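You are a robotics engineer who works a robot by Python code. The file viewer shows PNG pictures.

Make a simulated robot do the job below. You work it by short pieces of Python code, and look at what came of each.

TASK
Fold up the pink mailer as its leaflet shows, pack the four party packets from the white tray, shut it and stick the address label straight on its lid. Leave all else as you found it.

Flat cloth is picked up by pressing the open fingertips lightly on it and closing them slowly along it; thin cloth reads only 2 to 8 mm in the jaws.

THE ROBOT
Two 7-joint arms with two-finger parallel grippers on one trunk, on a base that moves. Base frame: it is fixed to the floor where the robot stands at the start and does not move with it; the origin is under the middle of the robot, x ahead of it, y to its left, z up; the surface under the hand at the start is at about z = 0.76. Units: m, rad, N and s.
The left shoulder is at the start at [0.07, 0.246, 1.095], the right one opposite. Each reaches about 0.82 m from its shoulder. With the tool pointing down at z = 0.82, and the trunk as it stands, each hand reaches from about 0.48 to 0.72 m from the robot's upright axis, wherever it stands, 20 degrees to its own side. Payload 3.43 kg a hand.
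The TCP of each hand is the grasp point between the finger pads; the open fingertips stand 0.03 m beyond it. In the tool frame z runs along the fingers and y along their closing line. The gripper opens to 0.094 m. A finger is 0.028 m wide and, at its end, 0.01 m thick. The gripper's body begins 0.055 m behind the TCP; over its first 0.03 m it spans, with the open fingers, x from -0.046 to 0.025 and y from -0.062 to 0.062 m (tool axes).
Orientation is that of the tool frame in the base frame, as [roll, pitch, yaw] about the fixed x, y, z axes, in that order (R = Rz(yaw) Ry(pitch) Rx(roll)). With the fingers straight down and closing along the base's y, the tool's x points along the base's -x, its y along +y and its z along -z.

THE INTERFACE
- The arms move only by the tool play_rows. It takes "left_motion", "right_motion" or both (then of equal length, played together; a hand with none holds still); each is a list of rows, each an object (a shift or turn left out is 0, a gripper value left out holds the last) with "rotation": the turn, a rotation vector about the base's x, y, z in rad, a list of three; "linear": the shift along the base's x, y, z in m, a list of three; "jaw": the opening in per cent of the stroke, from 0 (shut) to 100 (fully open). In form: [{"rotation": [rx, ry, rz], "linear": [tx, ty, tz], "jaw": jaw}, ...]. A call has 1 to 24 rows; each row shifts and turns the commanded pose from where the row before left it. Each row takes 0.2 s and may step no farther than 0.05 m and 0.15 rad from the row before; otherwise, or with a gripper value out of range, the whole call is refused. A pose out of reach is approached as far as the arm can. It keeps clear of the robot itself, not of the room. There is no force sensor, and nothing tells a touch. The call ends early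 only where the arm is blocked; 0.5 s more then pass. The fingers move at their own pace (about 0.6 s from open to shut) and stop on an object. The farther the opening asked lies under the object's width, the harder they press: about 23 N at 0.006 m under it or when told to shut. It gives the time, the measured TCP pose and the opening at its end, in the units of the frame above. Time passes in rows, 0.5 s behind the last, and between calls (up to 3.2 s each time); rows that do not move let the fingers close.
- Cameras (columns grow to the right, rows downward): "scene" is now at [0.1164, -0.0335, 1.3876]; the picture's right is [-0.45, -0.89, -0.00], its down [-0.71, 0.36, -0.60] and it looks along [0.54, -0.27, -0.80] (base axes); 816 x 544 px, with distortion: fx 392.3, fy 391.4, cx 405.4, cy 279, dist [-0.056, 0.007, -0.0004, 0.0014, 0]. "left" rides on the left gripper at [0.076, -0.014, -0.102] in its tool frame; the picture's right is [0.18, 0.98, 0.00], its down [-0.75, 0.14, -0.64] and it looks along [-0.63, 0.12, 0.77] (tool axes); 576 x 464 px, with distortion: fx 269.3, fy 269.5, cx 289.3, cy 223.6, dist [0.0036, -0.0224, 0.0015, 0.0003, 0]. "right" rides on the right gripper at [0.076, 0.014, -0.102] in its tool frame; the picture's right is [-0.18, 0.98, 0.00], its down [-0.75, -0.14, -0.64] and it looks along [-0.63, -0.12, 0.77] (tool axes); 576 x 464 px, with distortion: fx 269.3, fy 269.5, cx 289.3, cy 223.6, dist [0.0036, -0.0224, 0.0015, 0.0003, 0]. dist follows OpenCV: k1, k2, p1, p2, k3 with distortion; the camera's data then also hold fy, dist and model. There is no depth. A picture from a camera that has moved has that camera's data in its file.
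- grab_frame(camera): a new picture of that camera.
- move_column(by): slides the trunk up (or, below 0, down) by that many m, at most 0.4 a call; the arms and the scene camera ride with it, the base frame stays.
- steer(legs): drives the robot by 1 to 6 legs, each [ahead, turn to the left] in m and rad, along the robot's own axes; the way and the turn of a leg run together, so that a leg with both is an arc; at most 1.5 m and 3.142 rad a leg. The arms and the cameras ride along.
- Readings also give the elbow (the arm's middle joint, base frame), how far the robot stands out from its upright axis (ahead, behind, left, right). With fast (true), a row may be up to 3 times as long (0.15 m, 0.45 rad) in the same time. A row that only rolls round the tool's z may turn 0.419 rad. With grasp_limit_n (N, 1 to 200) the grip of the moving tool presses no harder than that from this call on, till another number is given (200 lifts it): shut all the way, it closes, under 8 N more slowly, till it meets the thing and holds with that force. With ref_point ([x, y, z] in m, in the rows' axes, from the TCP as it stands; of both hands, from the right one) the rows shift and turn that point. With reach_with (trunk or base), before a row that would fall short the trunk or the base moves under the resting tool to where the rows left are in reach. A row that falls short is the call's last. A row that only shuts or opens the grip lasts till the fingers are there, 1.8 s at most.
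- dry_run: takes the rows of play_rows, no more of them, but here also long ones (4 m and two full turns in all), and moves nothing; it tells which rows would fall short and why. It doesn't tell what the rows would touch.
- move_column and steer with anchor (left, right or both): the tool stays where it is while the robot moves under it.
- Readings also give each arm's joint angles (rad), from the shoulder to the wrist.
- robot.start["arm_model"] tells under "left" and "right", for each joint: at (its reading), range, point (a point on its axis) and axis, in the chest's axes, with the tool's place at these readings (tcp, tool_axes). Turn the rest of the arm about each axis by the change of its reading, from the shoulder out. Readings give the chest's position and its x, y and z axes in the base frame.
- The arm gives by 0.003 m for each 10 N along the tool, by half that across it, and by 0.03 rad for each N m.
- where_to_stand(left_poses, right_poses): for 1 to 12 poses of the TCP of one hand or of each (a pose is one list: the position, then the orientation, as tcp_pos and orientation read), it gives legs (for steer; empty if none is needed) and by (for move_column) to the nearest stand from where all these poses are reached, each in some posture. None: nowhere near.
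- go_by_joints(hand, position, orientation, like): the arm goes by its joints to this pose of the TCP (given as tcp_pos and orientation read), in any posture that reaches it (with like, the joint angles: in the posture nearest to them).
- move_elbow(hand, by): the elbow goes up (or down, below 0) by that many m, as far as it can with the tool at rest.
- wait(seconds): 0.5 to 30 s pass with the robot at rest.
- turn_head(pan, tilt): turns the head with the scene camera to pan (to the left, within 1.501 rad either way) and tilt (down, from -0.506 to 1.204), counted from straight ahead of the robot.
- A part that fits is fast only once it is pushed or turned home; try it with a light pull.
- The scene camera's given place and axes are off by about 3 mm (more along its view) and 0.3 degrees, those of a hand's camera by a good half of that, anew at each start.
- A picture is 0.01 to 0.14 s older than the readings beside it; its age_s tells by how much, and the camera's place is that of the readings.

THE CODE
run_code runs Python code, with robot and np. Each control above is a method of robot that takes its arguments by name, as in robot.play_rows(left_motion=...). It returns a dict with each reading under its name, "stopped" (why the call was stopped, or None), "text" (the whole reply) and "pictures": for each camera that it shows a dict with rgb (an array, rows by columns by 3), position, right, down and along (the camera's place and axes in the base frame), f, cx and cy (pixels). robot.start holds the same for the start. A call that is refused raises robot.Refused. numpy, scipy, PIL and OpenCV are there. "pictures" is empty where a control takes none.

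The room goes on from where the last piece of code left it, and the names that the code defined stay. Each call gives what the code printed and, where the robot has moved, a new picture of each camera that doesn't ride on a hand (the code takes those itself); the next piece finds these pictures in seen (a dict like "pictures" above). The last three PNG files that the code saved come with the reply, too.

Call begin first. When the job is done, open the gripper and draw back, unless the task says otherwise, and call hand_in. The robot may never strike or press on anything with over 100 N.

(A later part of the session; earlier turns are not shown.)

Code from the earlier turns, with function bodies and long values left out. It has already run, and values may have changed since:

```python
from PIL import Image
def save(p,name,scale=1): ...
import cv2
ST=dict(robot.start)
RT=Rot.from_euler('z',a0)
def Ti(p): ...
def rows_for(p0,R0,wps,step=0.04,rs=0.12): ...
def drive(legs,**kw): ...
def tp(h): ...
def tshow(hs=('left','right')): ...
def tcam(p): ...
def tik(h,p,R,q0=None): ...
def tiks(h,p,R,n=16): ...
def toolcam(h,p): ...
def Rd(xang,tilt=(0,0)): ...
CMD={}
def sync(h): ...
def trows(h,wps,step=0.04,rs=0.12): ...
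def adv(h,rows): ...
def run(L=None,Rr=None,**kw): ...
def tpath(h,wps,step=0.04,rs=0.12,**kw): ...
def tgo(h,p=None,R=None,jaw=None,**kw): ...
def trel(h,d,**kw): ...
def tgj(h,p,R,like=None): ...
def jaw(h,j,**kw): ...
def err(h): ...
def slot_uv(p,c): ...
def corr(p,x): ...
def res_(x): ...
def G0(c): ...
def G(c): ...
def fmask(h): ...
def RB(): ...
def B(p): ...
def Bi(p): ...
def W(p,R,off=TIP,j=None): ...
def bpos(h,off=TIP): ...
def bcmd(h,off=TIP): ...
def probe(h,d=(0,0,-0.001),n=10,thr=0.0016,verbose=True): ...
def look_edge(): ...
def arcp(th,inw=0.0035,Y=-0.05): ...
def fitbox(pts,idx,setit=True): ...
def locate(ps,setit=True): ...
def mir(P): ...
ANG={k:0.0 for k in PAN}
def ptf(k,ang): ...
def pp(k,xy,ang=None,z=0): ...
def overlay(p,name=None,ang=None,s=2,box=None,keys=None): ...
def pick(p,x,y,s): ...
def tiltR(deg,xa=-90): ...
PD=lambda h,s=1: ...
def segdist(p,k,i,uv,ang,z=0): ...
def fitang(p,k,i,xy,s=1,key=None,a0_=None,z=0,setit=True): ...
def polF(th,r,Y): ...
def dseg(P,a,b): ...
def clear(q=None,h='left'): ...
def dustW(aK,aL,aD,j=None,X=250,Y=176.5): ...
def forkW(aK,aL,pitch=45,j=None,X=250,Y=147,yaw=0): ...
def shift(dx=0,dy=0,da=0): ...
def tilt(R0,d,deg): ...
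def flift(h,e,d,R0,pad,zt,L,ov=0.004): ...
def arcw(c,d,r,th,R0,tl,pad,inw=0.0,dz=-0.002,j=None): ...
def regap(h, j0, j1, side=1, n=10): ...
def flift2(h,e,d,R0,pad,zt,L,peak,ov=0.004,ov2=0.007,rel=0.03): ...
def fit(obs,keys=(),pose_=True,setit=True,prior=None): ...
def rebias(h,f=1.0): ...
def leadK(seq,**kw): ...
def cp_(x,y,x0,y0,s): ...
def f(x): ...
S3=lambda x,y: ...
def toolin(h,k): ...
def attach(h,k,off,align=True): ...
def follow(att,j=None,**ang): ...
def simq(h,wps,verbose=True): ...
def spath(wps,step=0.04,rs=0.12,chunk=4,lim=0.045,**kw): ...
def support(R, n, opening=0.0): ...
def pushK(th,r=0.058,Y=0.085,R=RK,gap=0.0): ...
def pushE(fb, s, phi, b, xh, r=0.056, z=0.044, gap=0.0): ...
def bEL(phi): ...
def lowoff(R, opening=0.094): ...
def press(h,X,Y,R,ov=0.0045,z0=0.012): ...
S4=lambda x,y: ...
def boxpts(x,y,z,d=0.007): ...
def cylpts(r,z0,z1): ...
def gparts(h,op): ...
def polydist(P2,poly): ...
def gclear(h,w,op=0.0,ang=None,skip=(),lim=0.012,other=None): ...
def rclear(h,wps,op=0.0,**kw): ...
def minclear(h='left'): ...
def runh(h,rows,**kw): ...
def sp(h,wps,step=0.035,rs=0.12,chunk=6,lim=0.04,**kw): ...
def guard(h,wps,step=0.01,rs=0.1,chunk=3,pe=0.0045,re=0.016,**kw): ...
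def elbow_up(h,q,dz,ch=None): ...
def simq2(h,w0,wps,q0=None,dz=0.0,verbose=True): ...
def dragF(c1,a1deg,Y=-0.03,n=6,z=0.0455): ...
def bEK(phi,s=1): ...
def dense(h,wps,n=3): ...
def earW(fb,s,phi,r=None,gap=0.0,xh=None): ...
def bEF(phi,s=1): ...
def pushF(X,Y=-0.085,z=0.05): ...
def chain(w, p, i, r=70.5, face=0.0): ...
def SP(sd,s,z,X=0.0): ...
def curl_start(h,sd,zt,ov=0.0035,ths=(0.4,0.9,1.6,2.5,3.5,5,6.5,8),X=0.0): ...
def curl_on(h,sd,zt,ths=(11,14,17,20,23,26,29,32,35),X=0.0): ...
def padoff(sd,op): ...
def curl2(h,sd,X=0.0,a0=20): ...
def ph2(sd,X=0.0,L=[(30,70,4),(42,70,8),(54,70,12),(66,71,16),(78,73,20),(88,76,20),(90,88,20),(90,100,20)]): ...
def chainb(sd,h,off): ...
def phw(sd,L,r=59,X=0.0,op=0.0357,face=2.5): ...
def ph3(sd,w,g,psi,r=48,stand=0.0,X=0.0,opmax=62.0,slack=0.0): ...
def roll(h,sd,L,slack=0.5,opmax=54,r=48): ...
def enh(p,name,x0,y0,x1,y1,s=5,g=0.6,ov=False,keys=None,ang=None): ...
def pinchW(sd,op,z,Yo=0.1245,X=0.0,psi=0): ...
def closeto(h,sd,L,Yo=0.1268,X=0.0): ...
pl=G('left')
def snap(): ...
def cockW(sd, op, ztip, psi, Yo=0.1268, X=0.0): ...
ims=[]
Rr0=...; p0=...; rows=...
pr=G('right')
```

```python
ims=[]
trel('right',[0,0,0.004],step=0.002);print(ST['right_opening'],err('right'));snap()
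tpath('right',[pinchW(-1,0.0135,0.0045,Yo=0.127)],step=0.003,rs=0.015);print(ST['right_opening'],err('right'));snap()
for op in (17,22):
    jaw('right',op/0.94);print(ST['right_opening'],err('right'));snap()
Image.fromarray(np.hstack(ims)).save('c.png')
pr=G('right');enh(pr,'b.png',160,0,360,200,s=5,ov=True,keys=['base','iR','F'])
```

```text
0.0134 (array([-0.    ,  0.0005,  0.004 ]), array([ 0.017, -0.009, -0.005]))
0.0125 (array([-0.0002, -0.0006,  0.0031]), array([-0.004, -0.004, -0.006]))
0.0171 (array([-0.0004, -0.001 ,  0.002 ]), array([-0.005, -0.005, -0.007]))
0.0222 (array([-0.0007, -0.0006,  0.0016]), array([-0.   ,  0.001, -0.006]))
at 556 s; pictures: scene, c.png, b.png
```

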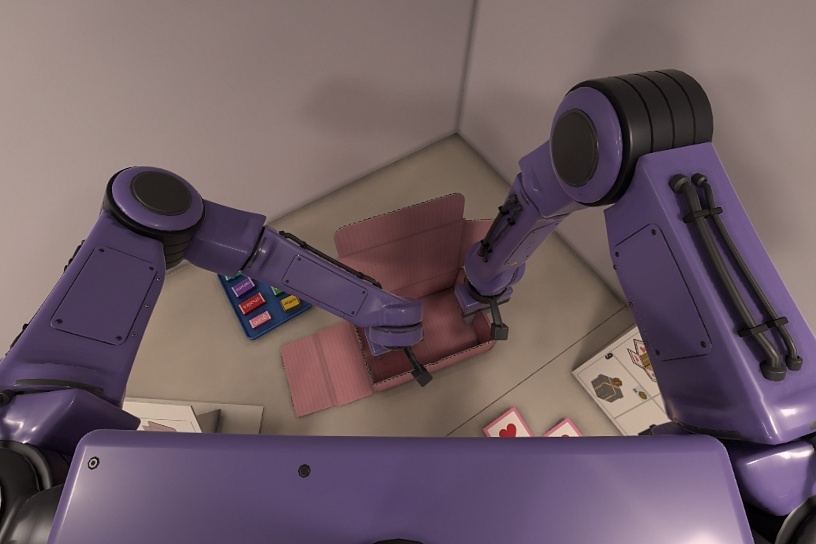

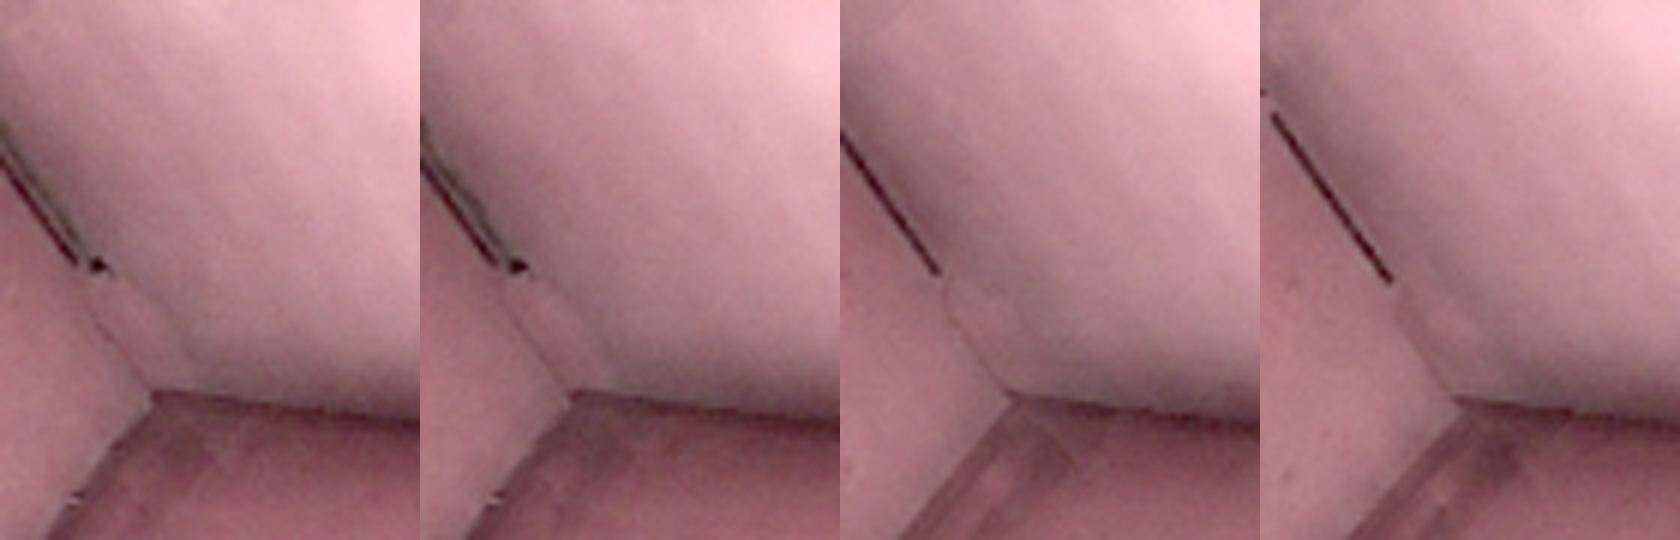

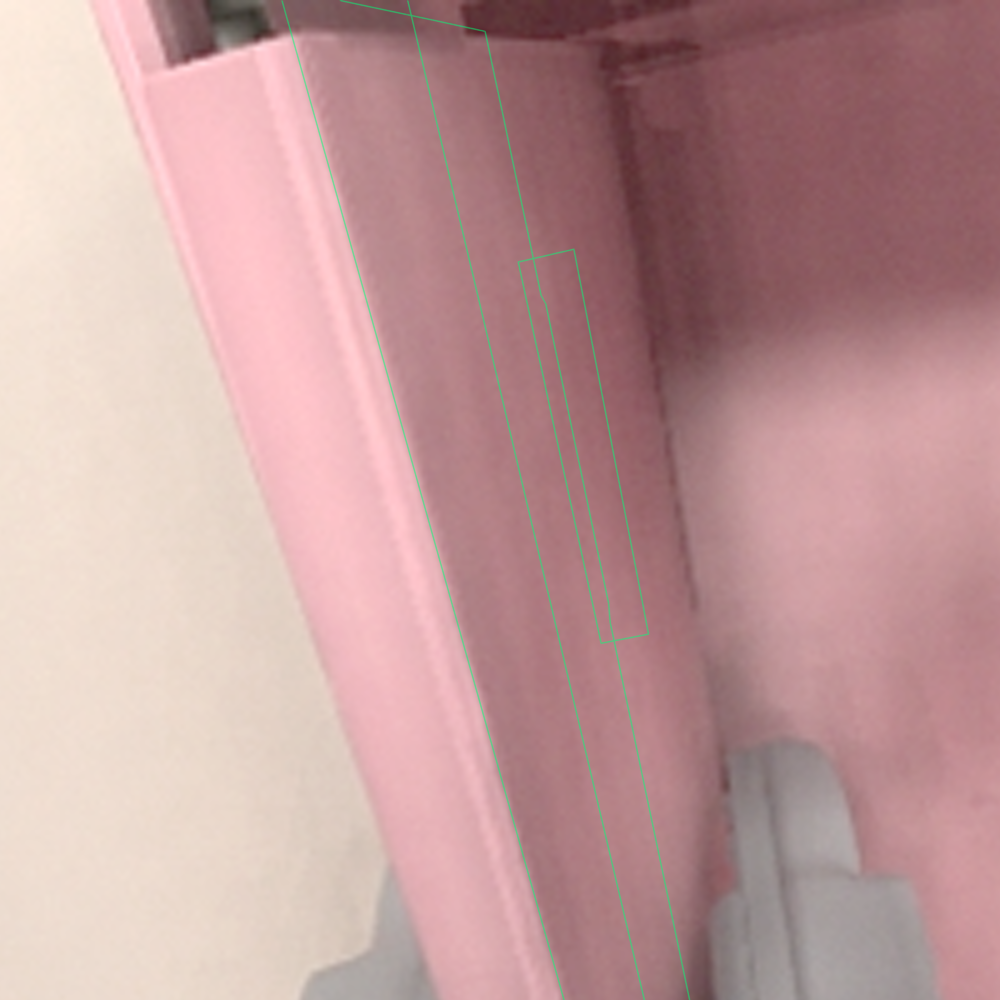

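```python
tpath('right',[pinchW(-1,0.022,0.008,Yo=0.128),pinchW(-1,0.022,0.008,Yo=0.128,X=-0.05)],step=0.008)
closeto('right',-1,[(0.018,0.007,0),(0.0145,0.006,0),(0.0,0.005,0)],X=-0.05)
pr=G('right');save(pr,'a.png',2);enh(pr,'b.png',190,90,330,250,s=7);enh(pr,'c.png',190,90,330,250,s=7,ov=True,keys=['F','sR','pR','iR'])
```

```text
right tcp [ 0.4941 -0.6909  0.799 ] x [-0.98  0.21 -0.01] z [ 0.01 -0.   -1.  ] open 0.0125 q [1.95, -0.27, 0.1, 1.94, -0.16, 0.02, 0.08] elb [ 0.47 -0.68  1.32]
(array([-0.0004, -0.0009,  0.0013]), array([-0.004, -0.007, -0.006])) [-0.0499 -0.1213  0.0063]
at 561 s; pictures: scene, a.png, b.png, c.png
```

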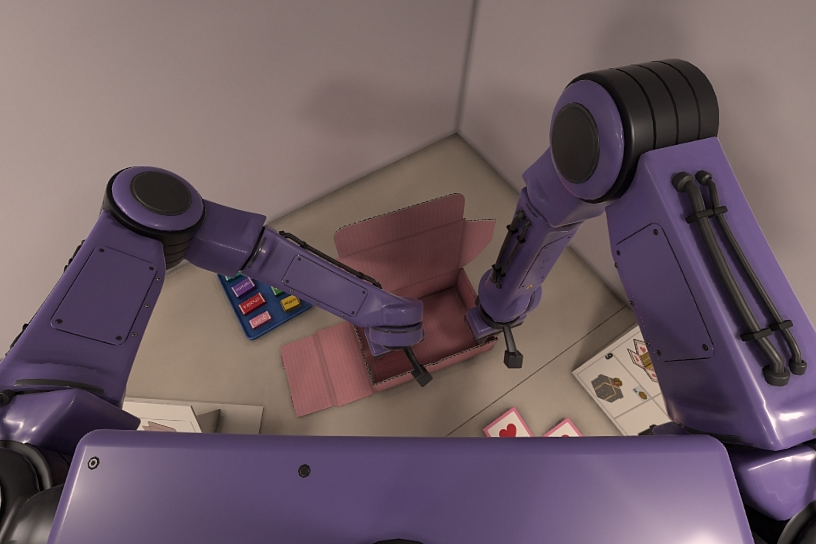

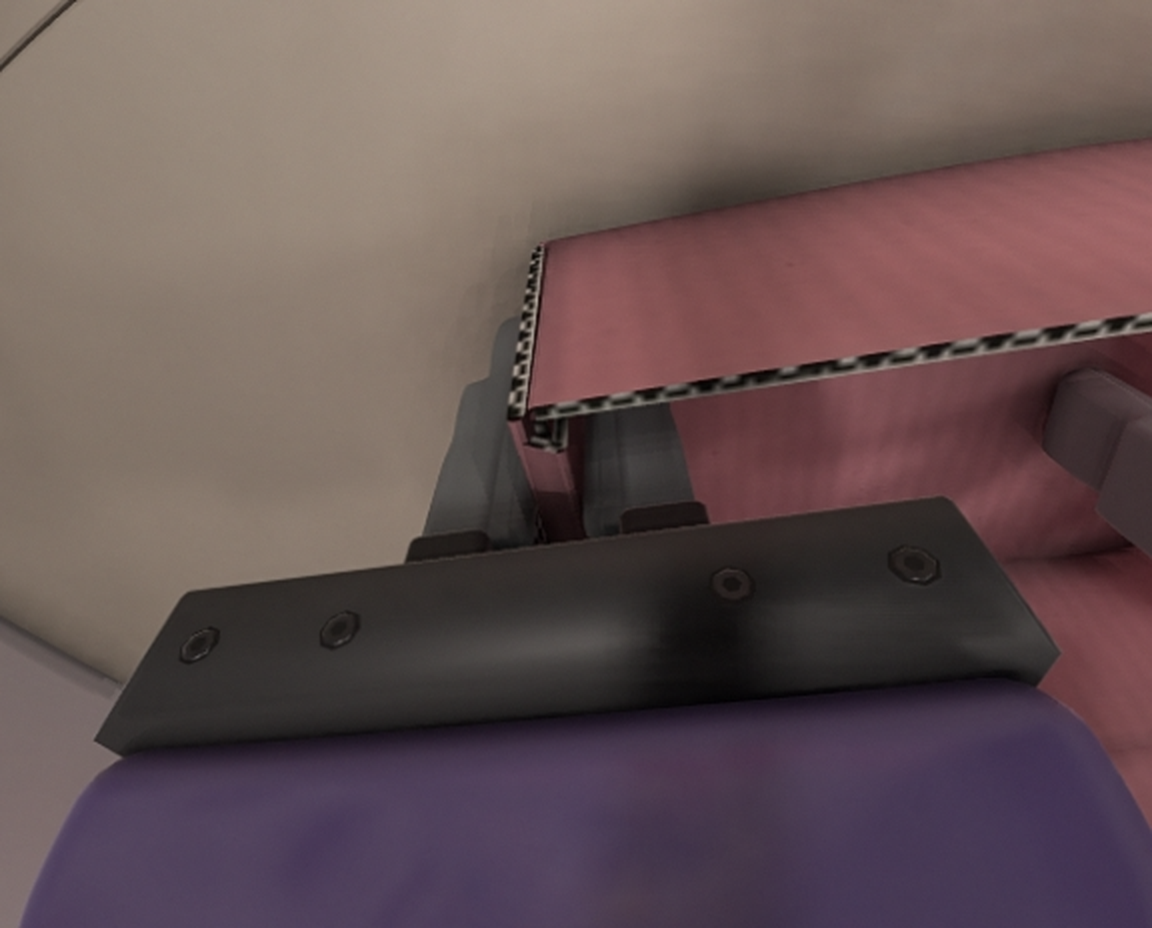

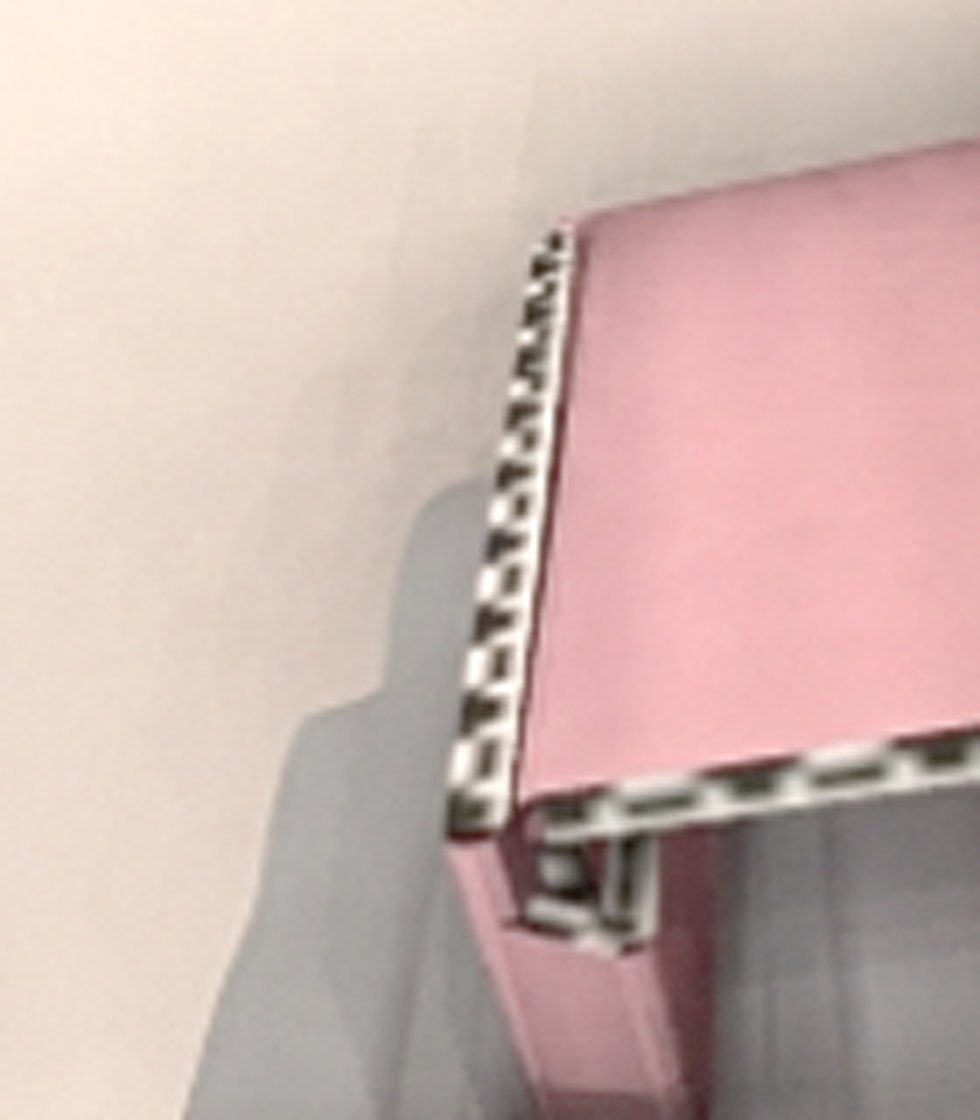

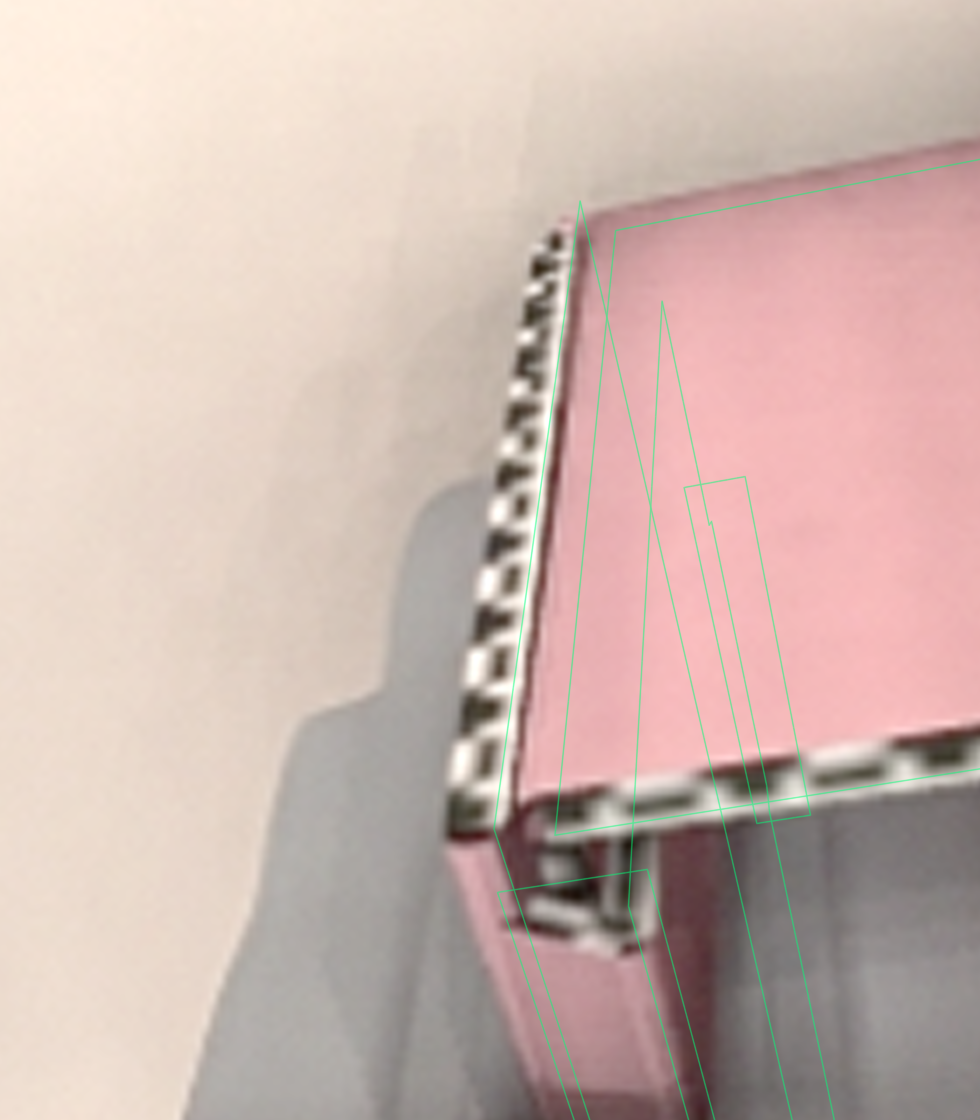

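```python
def palmW(sd,op,ztip,beta,psi=0.0,X=0.012,Yo=0.1272):
    R=tilt(tilt(Rd(180),np.array([1.,0,0]),beta),np.array([0,-sd,0.]),psi)
    l=0.066;P=np.array([X,sd*Yo,ztip])-tilt(Rd(180),np.array([1.,0,0]),beta).apply([0,0,l])
    return W(P,R,np.array([0,sd*op/2,0.03-l]))
wps=[palmW(-1,0.02,0.012,0,X=-0.04),palmW(-1,0.02,0.02,10,X=-0.02),palmW(-1,0.02,0.026,20,X=0.0),palmW(-1,0.02,0.030,32,-2),palmW(-1,0.013,0.014,32,-2)]
simq('right',wps)
wl=tp('left')
for w in wps: print(gclear('right',w,0.013,skip=('sR','pR','iR','table','eKR','eFR'),other=(wl,0.056),lim=0.015))
r=robot.dry_run(right_motion=trows('right',wps,0.2,0.6));print(r['text'][:600])
```

```text
[ 0.505 -0.689  0.805] [ 1.97 -0.27  0.12  1.92 -0.15 -0.04  0.09] e 0.0 clr 0.153 wrist [0.5, -0.69, 0.99] elb [0.47, -0.68, 1.33]
[ 0.519 -0.692  0.812] [ 1.99 -0.29  0.11  1.99 -0.21  0.22  0.03] e 0.0 clr 0.158 wrist [0.49, -0.69, 1.0] elb [0.47, -0.67, 1.33]
[ 0.534 -0.695  0.817] [ 1.98 -0.31  0.09  2.03 -0.26  0.49 -0.03] e 0.0 clr 0.162 wrist [0.47, -0.68, 1.0] elb [0.47, -0.67, 1.33]
[ 0.54  -0.698  0.818] [ 1.92 -0.38  0.05  2.07 -0.27  0.86 -0.16] e 0.0002 clr 0.157 wrist [0.44, -0.67, 0.98] elb [0.48, -0.65, 1.31]
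[ 0.539 -0.701  0.802] [ 1.86 -0.38  0.03  2.03 -0.28  0.87 -0.16] e 0.0 clr 0.149 wrist [0.44, -0.67, 0.96] elb [0.48, -0.66, 1.3]
{'f+:base': 12, 'f-:base': 12}
{}
{}
{'body:sR': 14, 'body:pR': 12, 'body:iR': 13}
{'f+:base': 6, 'f-:base': 9, 'body:eFR': 2, 'body:sR': 1, 'body:pR': 0, 'body:iR': 2}
every row is in reach
at 561 s; pictures: scene
```

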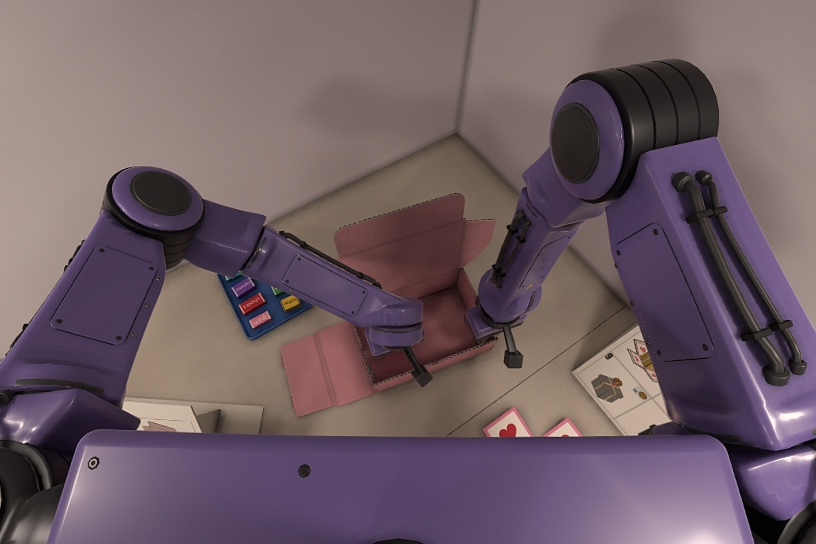

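```python
jaw('right',21/0.94)
ok=guard('right',wps[:4],step=0.01,rs=0.06,chunk=4,pe=0.005,re=0.02);print(ok,err('right'))
ims=[];snap()
tpath('right',[palmW(-1,0.017,0.028,32,-2)]);jaw('right',17/0.94)
tpath('right',[palmW(-1,0.0135,0.026,32,-2)]);jaw('right',0,grasp_limit_n=9)
print(ST['right_opening'],err('right'),bpos('right').round(4));snap()
Image.fromarray(np.hstack(ims)).save('c.png')
pr=G('right');save(pr,'a.png',2)
```

```text
True (array([-0.0012, -0.0002,  0.0005]), array([ 0.001, -0.007, -0.004]))
0.0143 (array([-0.0005,  0.0011,  0.0014]), array([ 0.   , -0.005, -0.003])) [ 0.0114 -0.1214  0.0273]
at 569 s; pictures: scene, c.png, a.png
```

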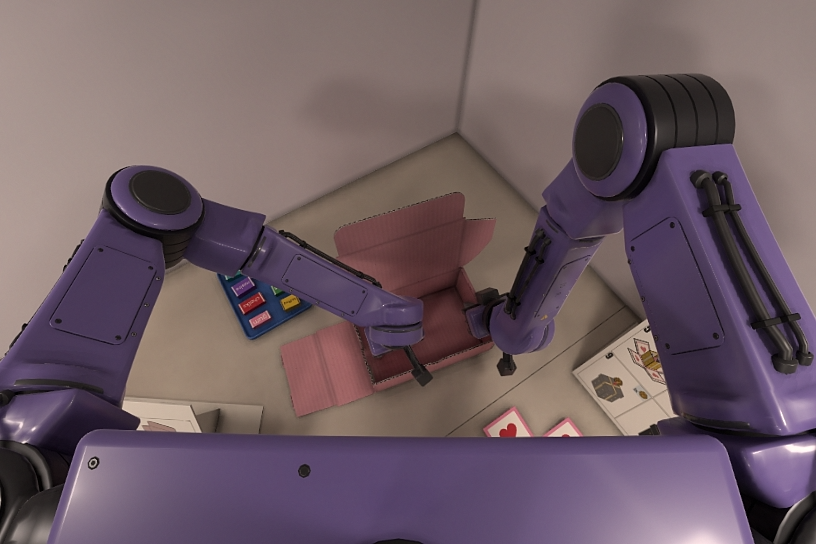

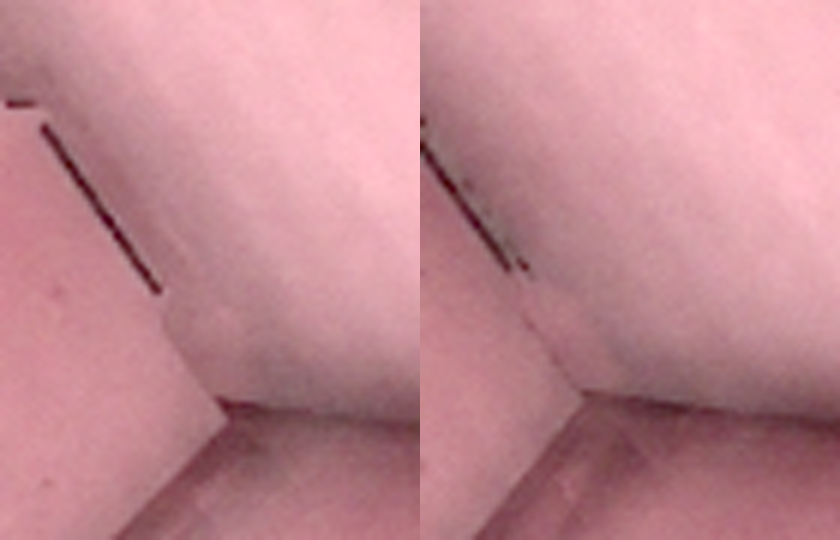

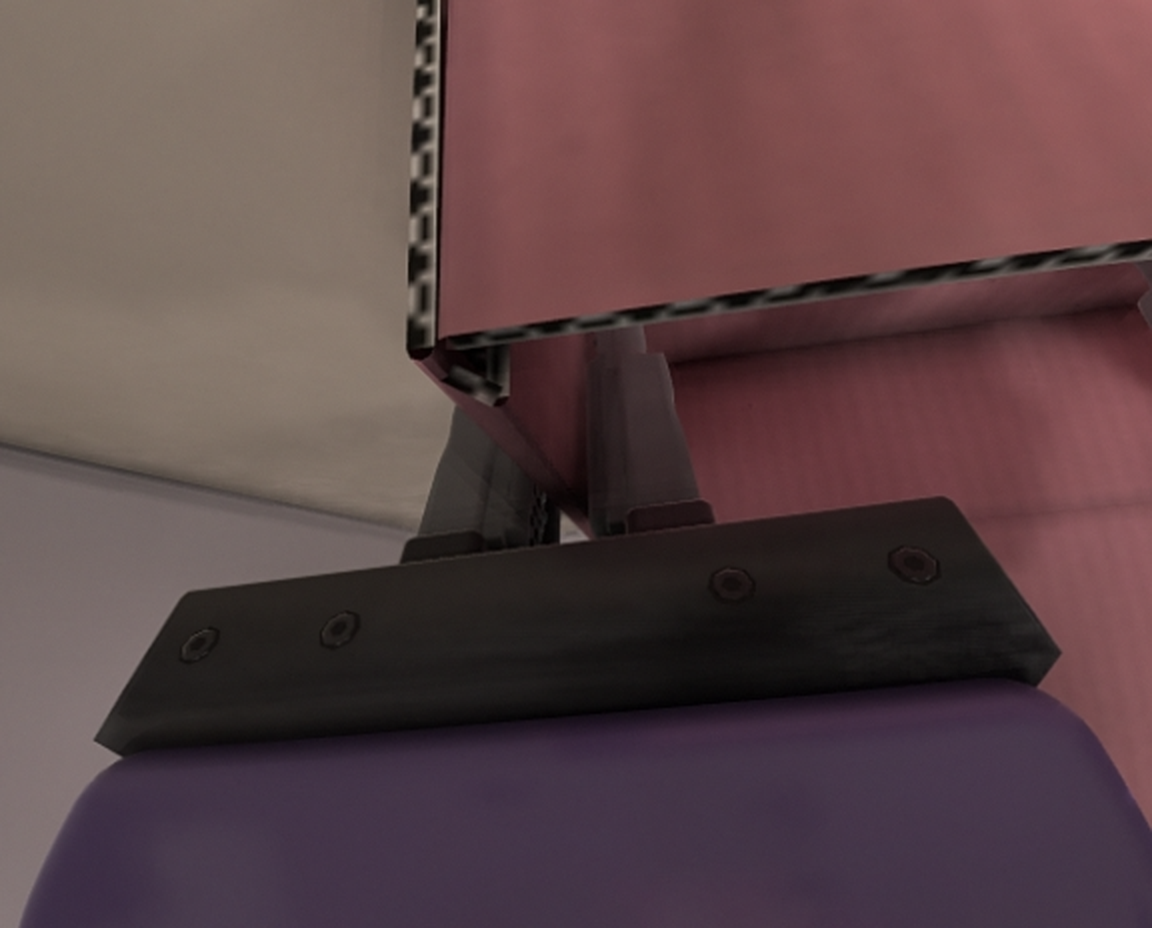

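```python
ims=[];imr=[]
def snap2():
    snap();pr=G('right');c=pr['rgb'][130:290,190:310].astype(float);c=(255*np.clip(c/np.percentile(c,99.5),0,1)**0.6).astype(np.uint8);imr.append(cv2.resize(c,None,fx=3.5,fy=3.5,interpolation=cv2.INTER_CUBIC))
for i in range(4):
    trel('right',[0,0,-0.004],step=0.002);e=err('right');print(ST['right_opening'],e,bpos('right').round(4));snap2()
    if e[0][2]>0.0095: break
Image.fromarray(np.vstack([np.hstack(ims),np.hstack(imr)])).save('c.png')
```

```text
0.0138 (array([-0.0003, -0.0004,  0.0041]), array([ 0.002, -0.007, -0.003])) [ 0.0119 -0.1228  0.026 ]
0.014 (array([-0.0015, -0.0002,  0.0033]), array([ 0.003, -0.008, -0.002])) [ 0.0107 -0.1228  0.0212]
0.0141 (array([-0.0005,  0.0011,  0.0046]), array([ 0.005, -0.006, -0.002])) [ 0.0114 -0.1213  0.0184]
0.0141 (array([ 0.0003, -0.    ,  0.0052]), array([ 0.005, -0.003, -0.001])) [ 0.0123 -0.1222  0.015 ]
at 572 s; pictures: scene, c.png
```

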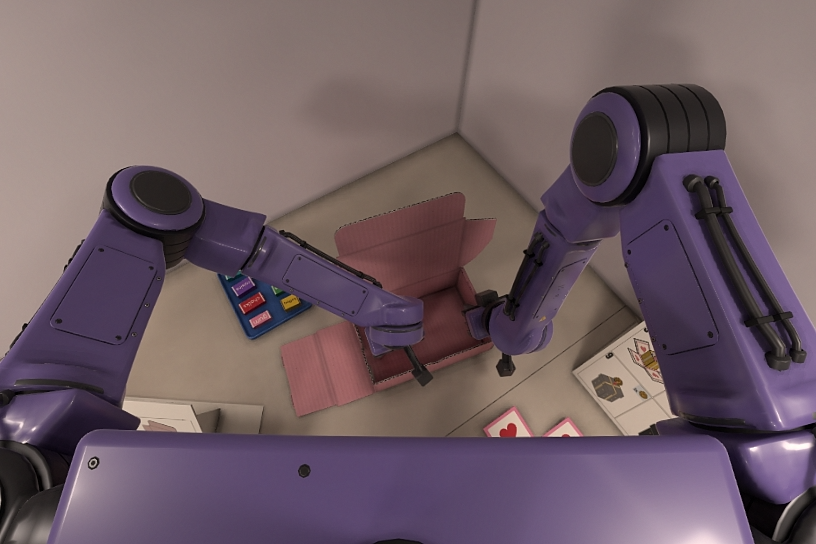

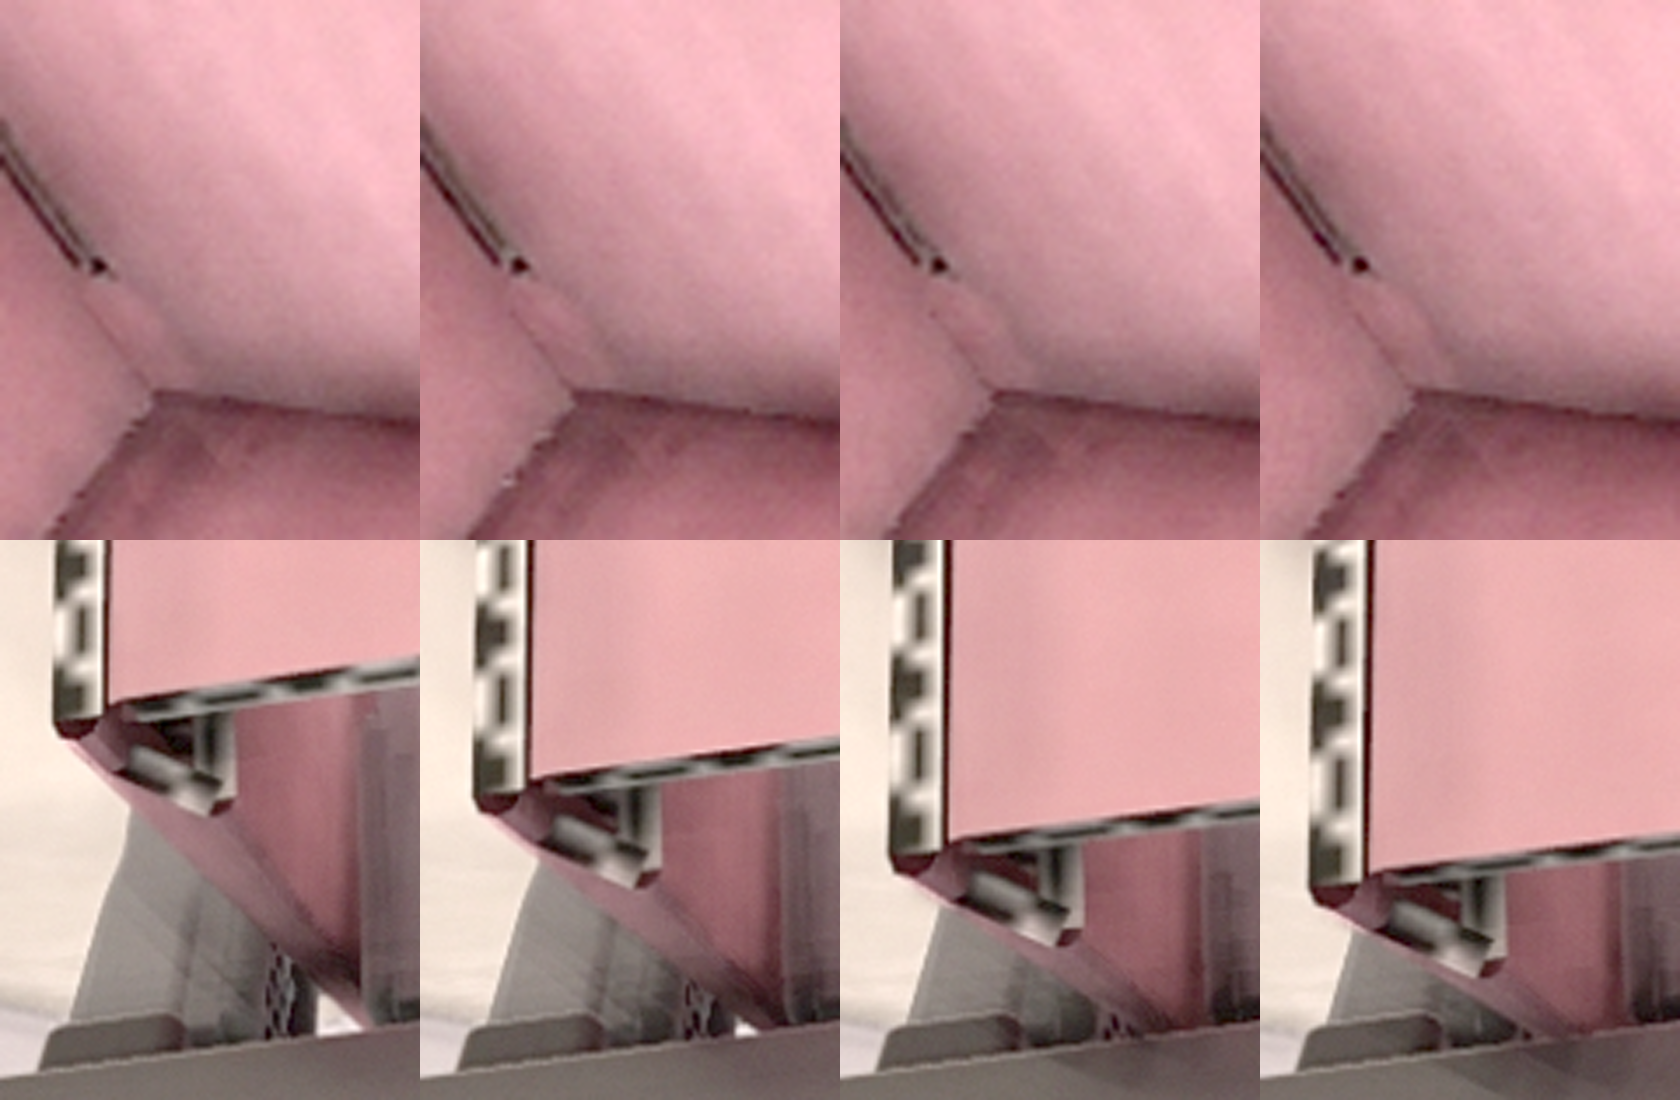

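```python
ims=[];imr=[]
for i in range(4):
    trel('right',[0,0,-0.003],step=0.0015);e=err('right');print(ST['right_opening'],e,bpos('right').round(4));snap2()
    if e[0][2]>0.0125: break
Image.fromarray(np.vstack([np.hstack(ims),np.hstack(imr)])).save('c.png')
```

```text
0.0141 (array([-0.0006,  0.0003,  0.0075]), array([ 0.004,  0.005, -0.007])) [ 0.0112 -0.1223  0.0142]
0.0142 (array([-0.0002,  0.0005,  0.0083]), array([ 0.006,  0.009, -0.004])) [ 0.0115 -0.1219  0.0119]
0.0142 (array([-0.0012,  0.001 ,  0.0102]), array([ 0.009,  0.02 , -0.008])) [ 0.01   -0.1217  0.0106]
0.0143 (array([-0.0013,  0.0014,  0.0126]), array([ 0.012,  0.028, -0.008])) [ 0.0097 -0.1212  0.0099]
at 575 s; pictures: scene, c.png
```

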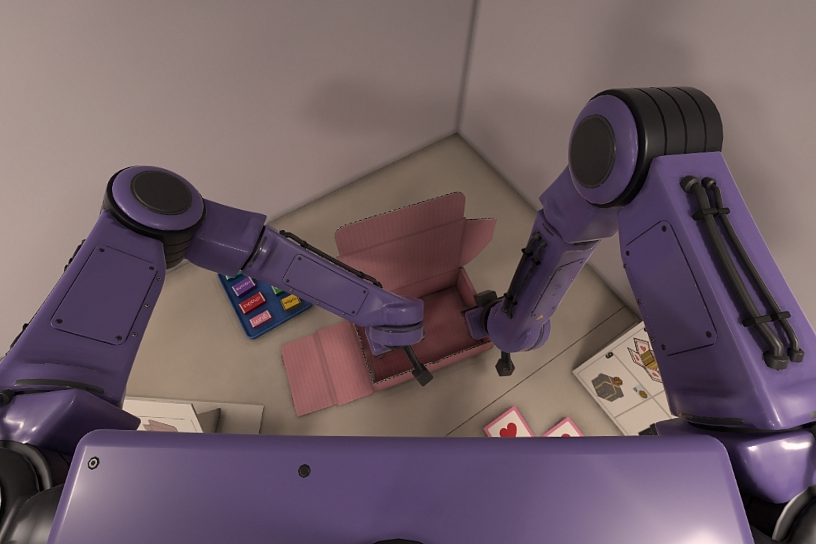

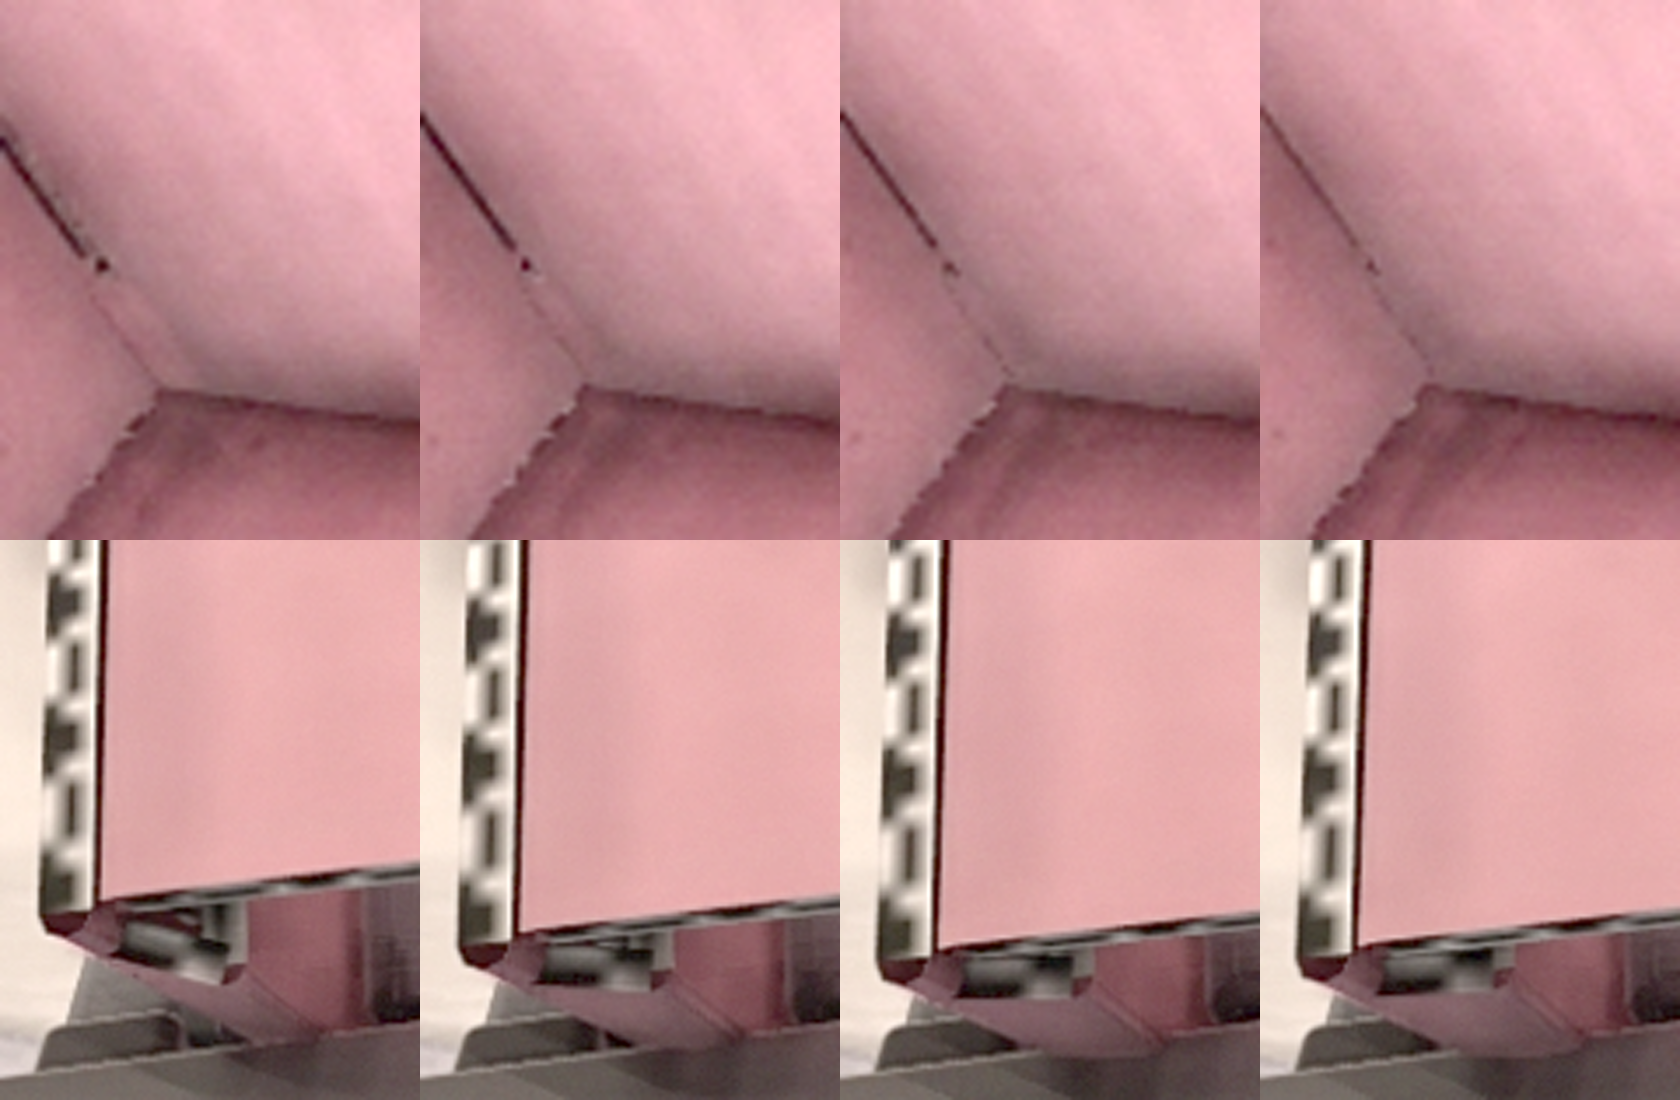

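```python
ims=[];imr=[]
trel('right',[0,0,-0.0015],step=0.0015);print(ST['right_opening'],err('right'),bpos('right').round(4));snap2()
jaw('right',24/0.94,grasp_limit_n=200);print(ST['right_opening'],err('right'),bpos('right').round(4));snap2()
trel('right',[0,0,0.012],step=0.002);print(ST['right_opening'],err('right'),bpos('right').round(4));snap2()
trel('right',[0,0,0.012],step=0.003);print(ST['right_opening'],err('right'),bpos('right').round(4));snap2()
Image.fromarray(np.vstack([np.hstack(ims),np.hstack(imr)])).save('c.png')
```

```text
0.0145 (array([-0.0013,  0.0015,  0.0138]), array([ 0.013,  0.03 , -0.008])) [ 0.0096 -0.1211  0.0096]
0.0241 (array([-0.0019,  0.0005,  0.0142]), array([ 0.012,  0.046, -0.005])) [ 0.0088 -0.1223  0.0098]
0.0241 (array([-0.001 ,  0.0013,  0.0046]), array([ 0.004,  0.018, -0.004])) [ 0.0103 -0.1214  0.0126]
0.0241 (array([-0.0011, -0.0007,  0.0002]), array([-0.   , -0.005, -0.003])) [ 0.0112 -0.1233  0.0206]
at 579 s; pictures: scene, c.png
```

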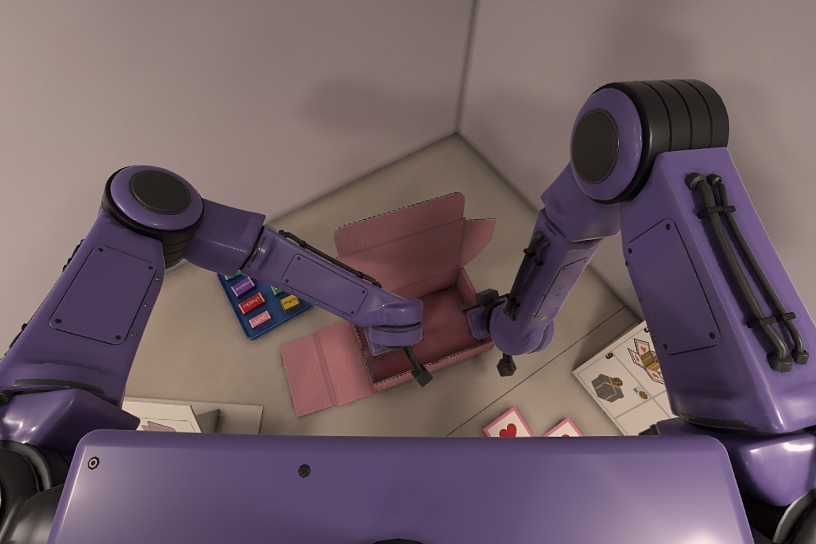

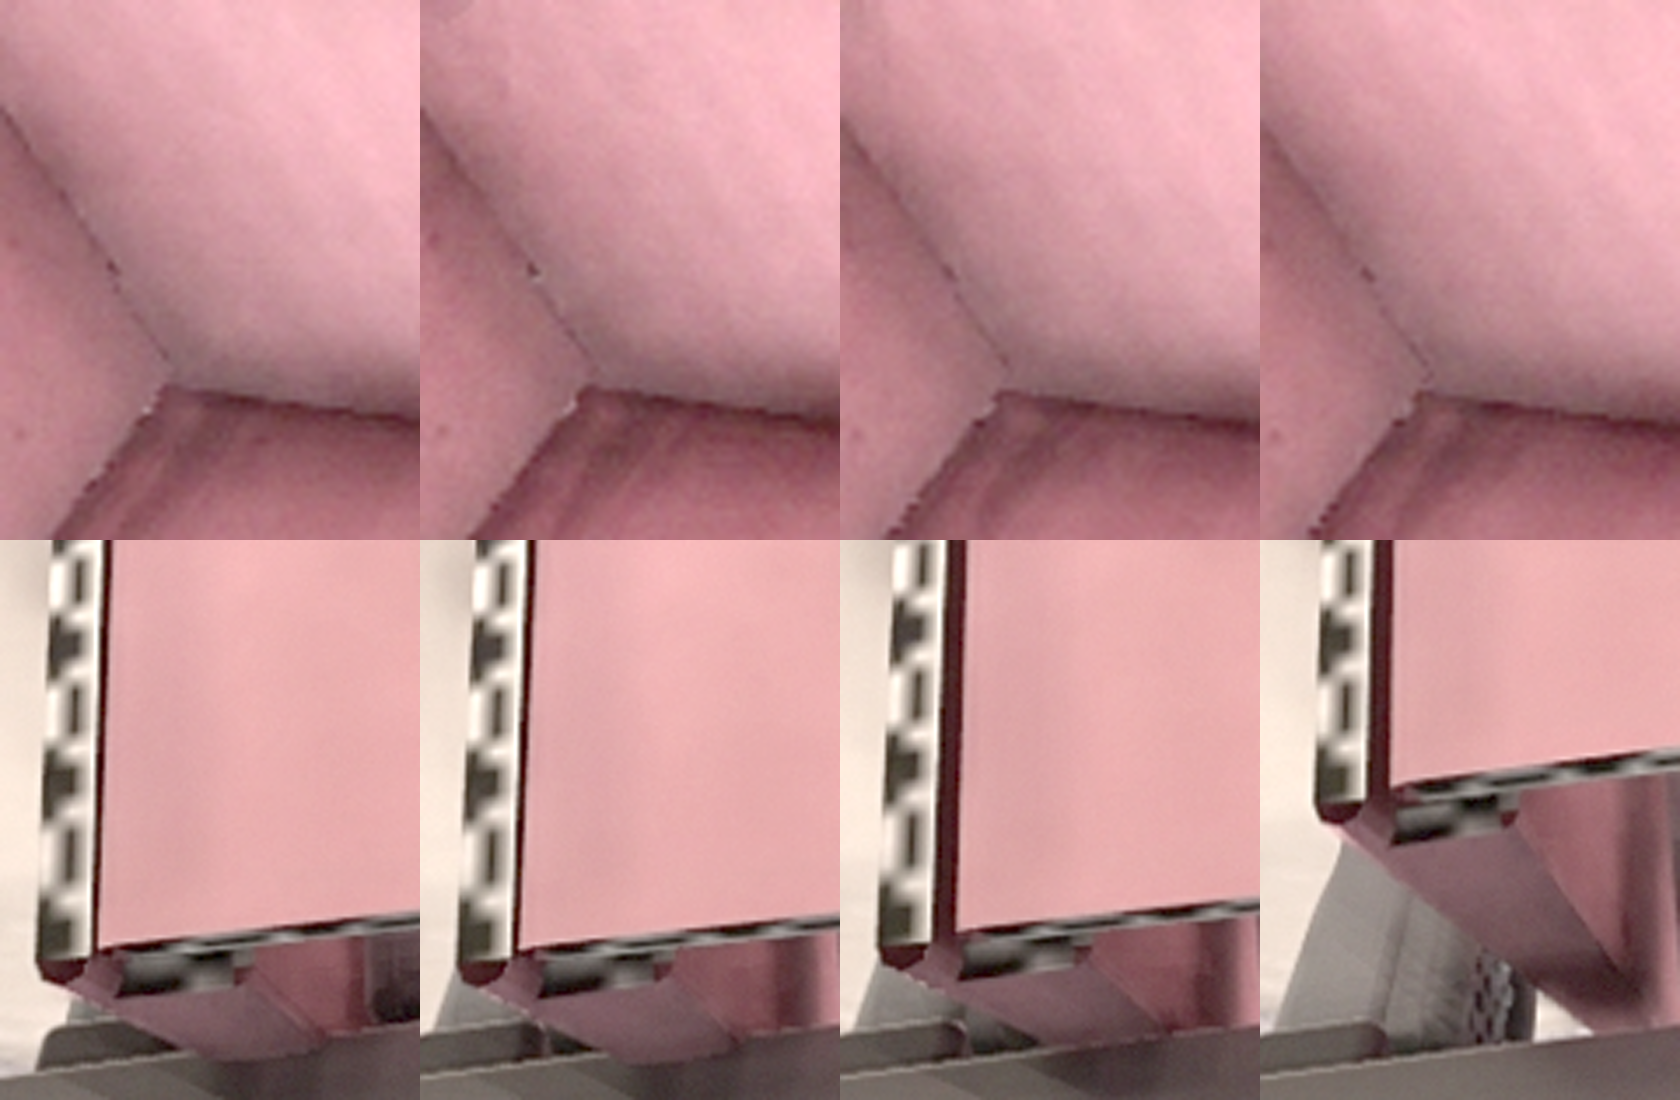

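```python
jaw('right',45/0.94)
p,R=CMD['right'];sp('right',[(p+[0,0,0.075],R,None),W([-0.02,-0.11,0.13],Rd(180))],step=0.025)
ANG.update(sR=89.6,pR=90,iR=90)
pr=G('right');overlay(pr,'r.png');save(pr,'a.png',2);tshow()
```

```text
left tcp [ 0.5752 -0.526   0.7944] x [-0.97  0.21 -0.14] z [ 0.13 -0.03 -0.99] open 0.0557 q [1.44, 0.18, 0.89, 1.81, 0.75, 1.19, -1.22] elb [ 0.72 -0.32  1.19]
right tcp [ 0.5252 -0.6877  0.9222] x [-0.98  0.21 -0.  ] z [ 0. -0. -1.] open 0.0453 q [2.39, -0.26, 0.21, 2.1, 0.24, -0.29, -0.12] elb [ 0.42 -0.65  1.43]
at 582 s; pictures: scene, r.png, a.png
```

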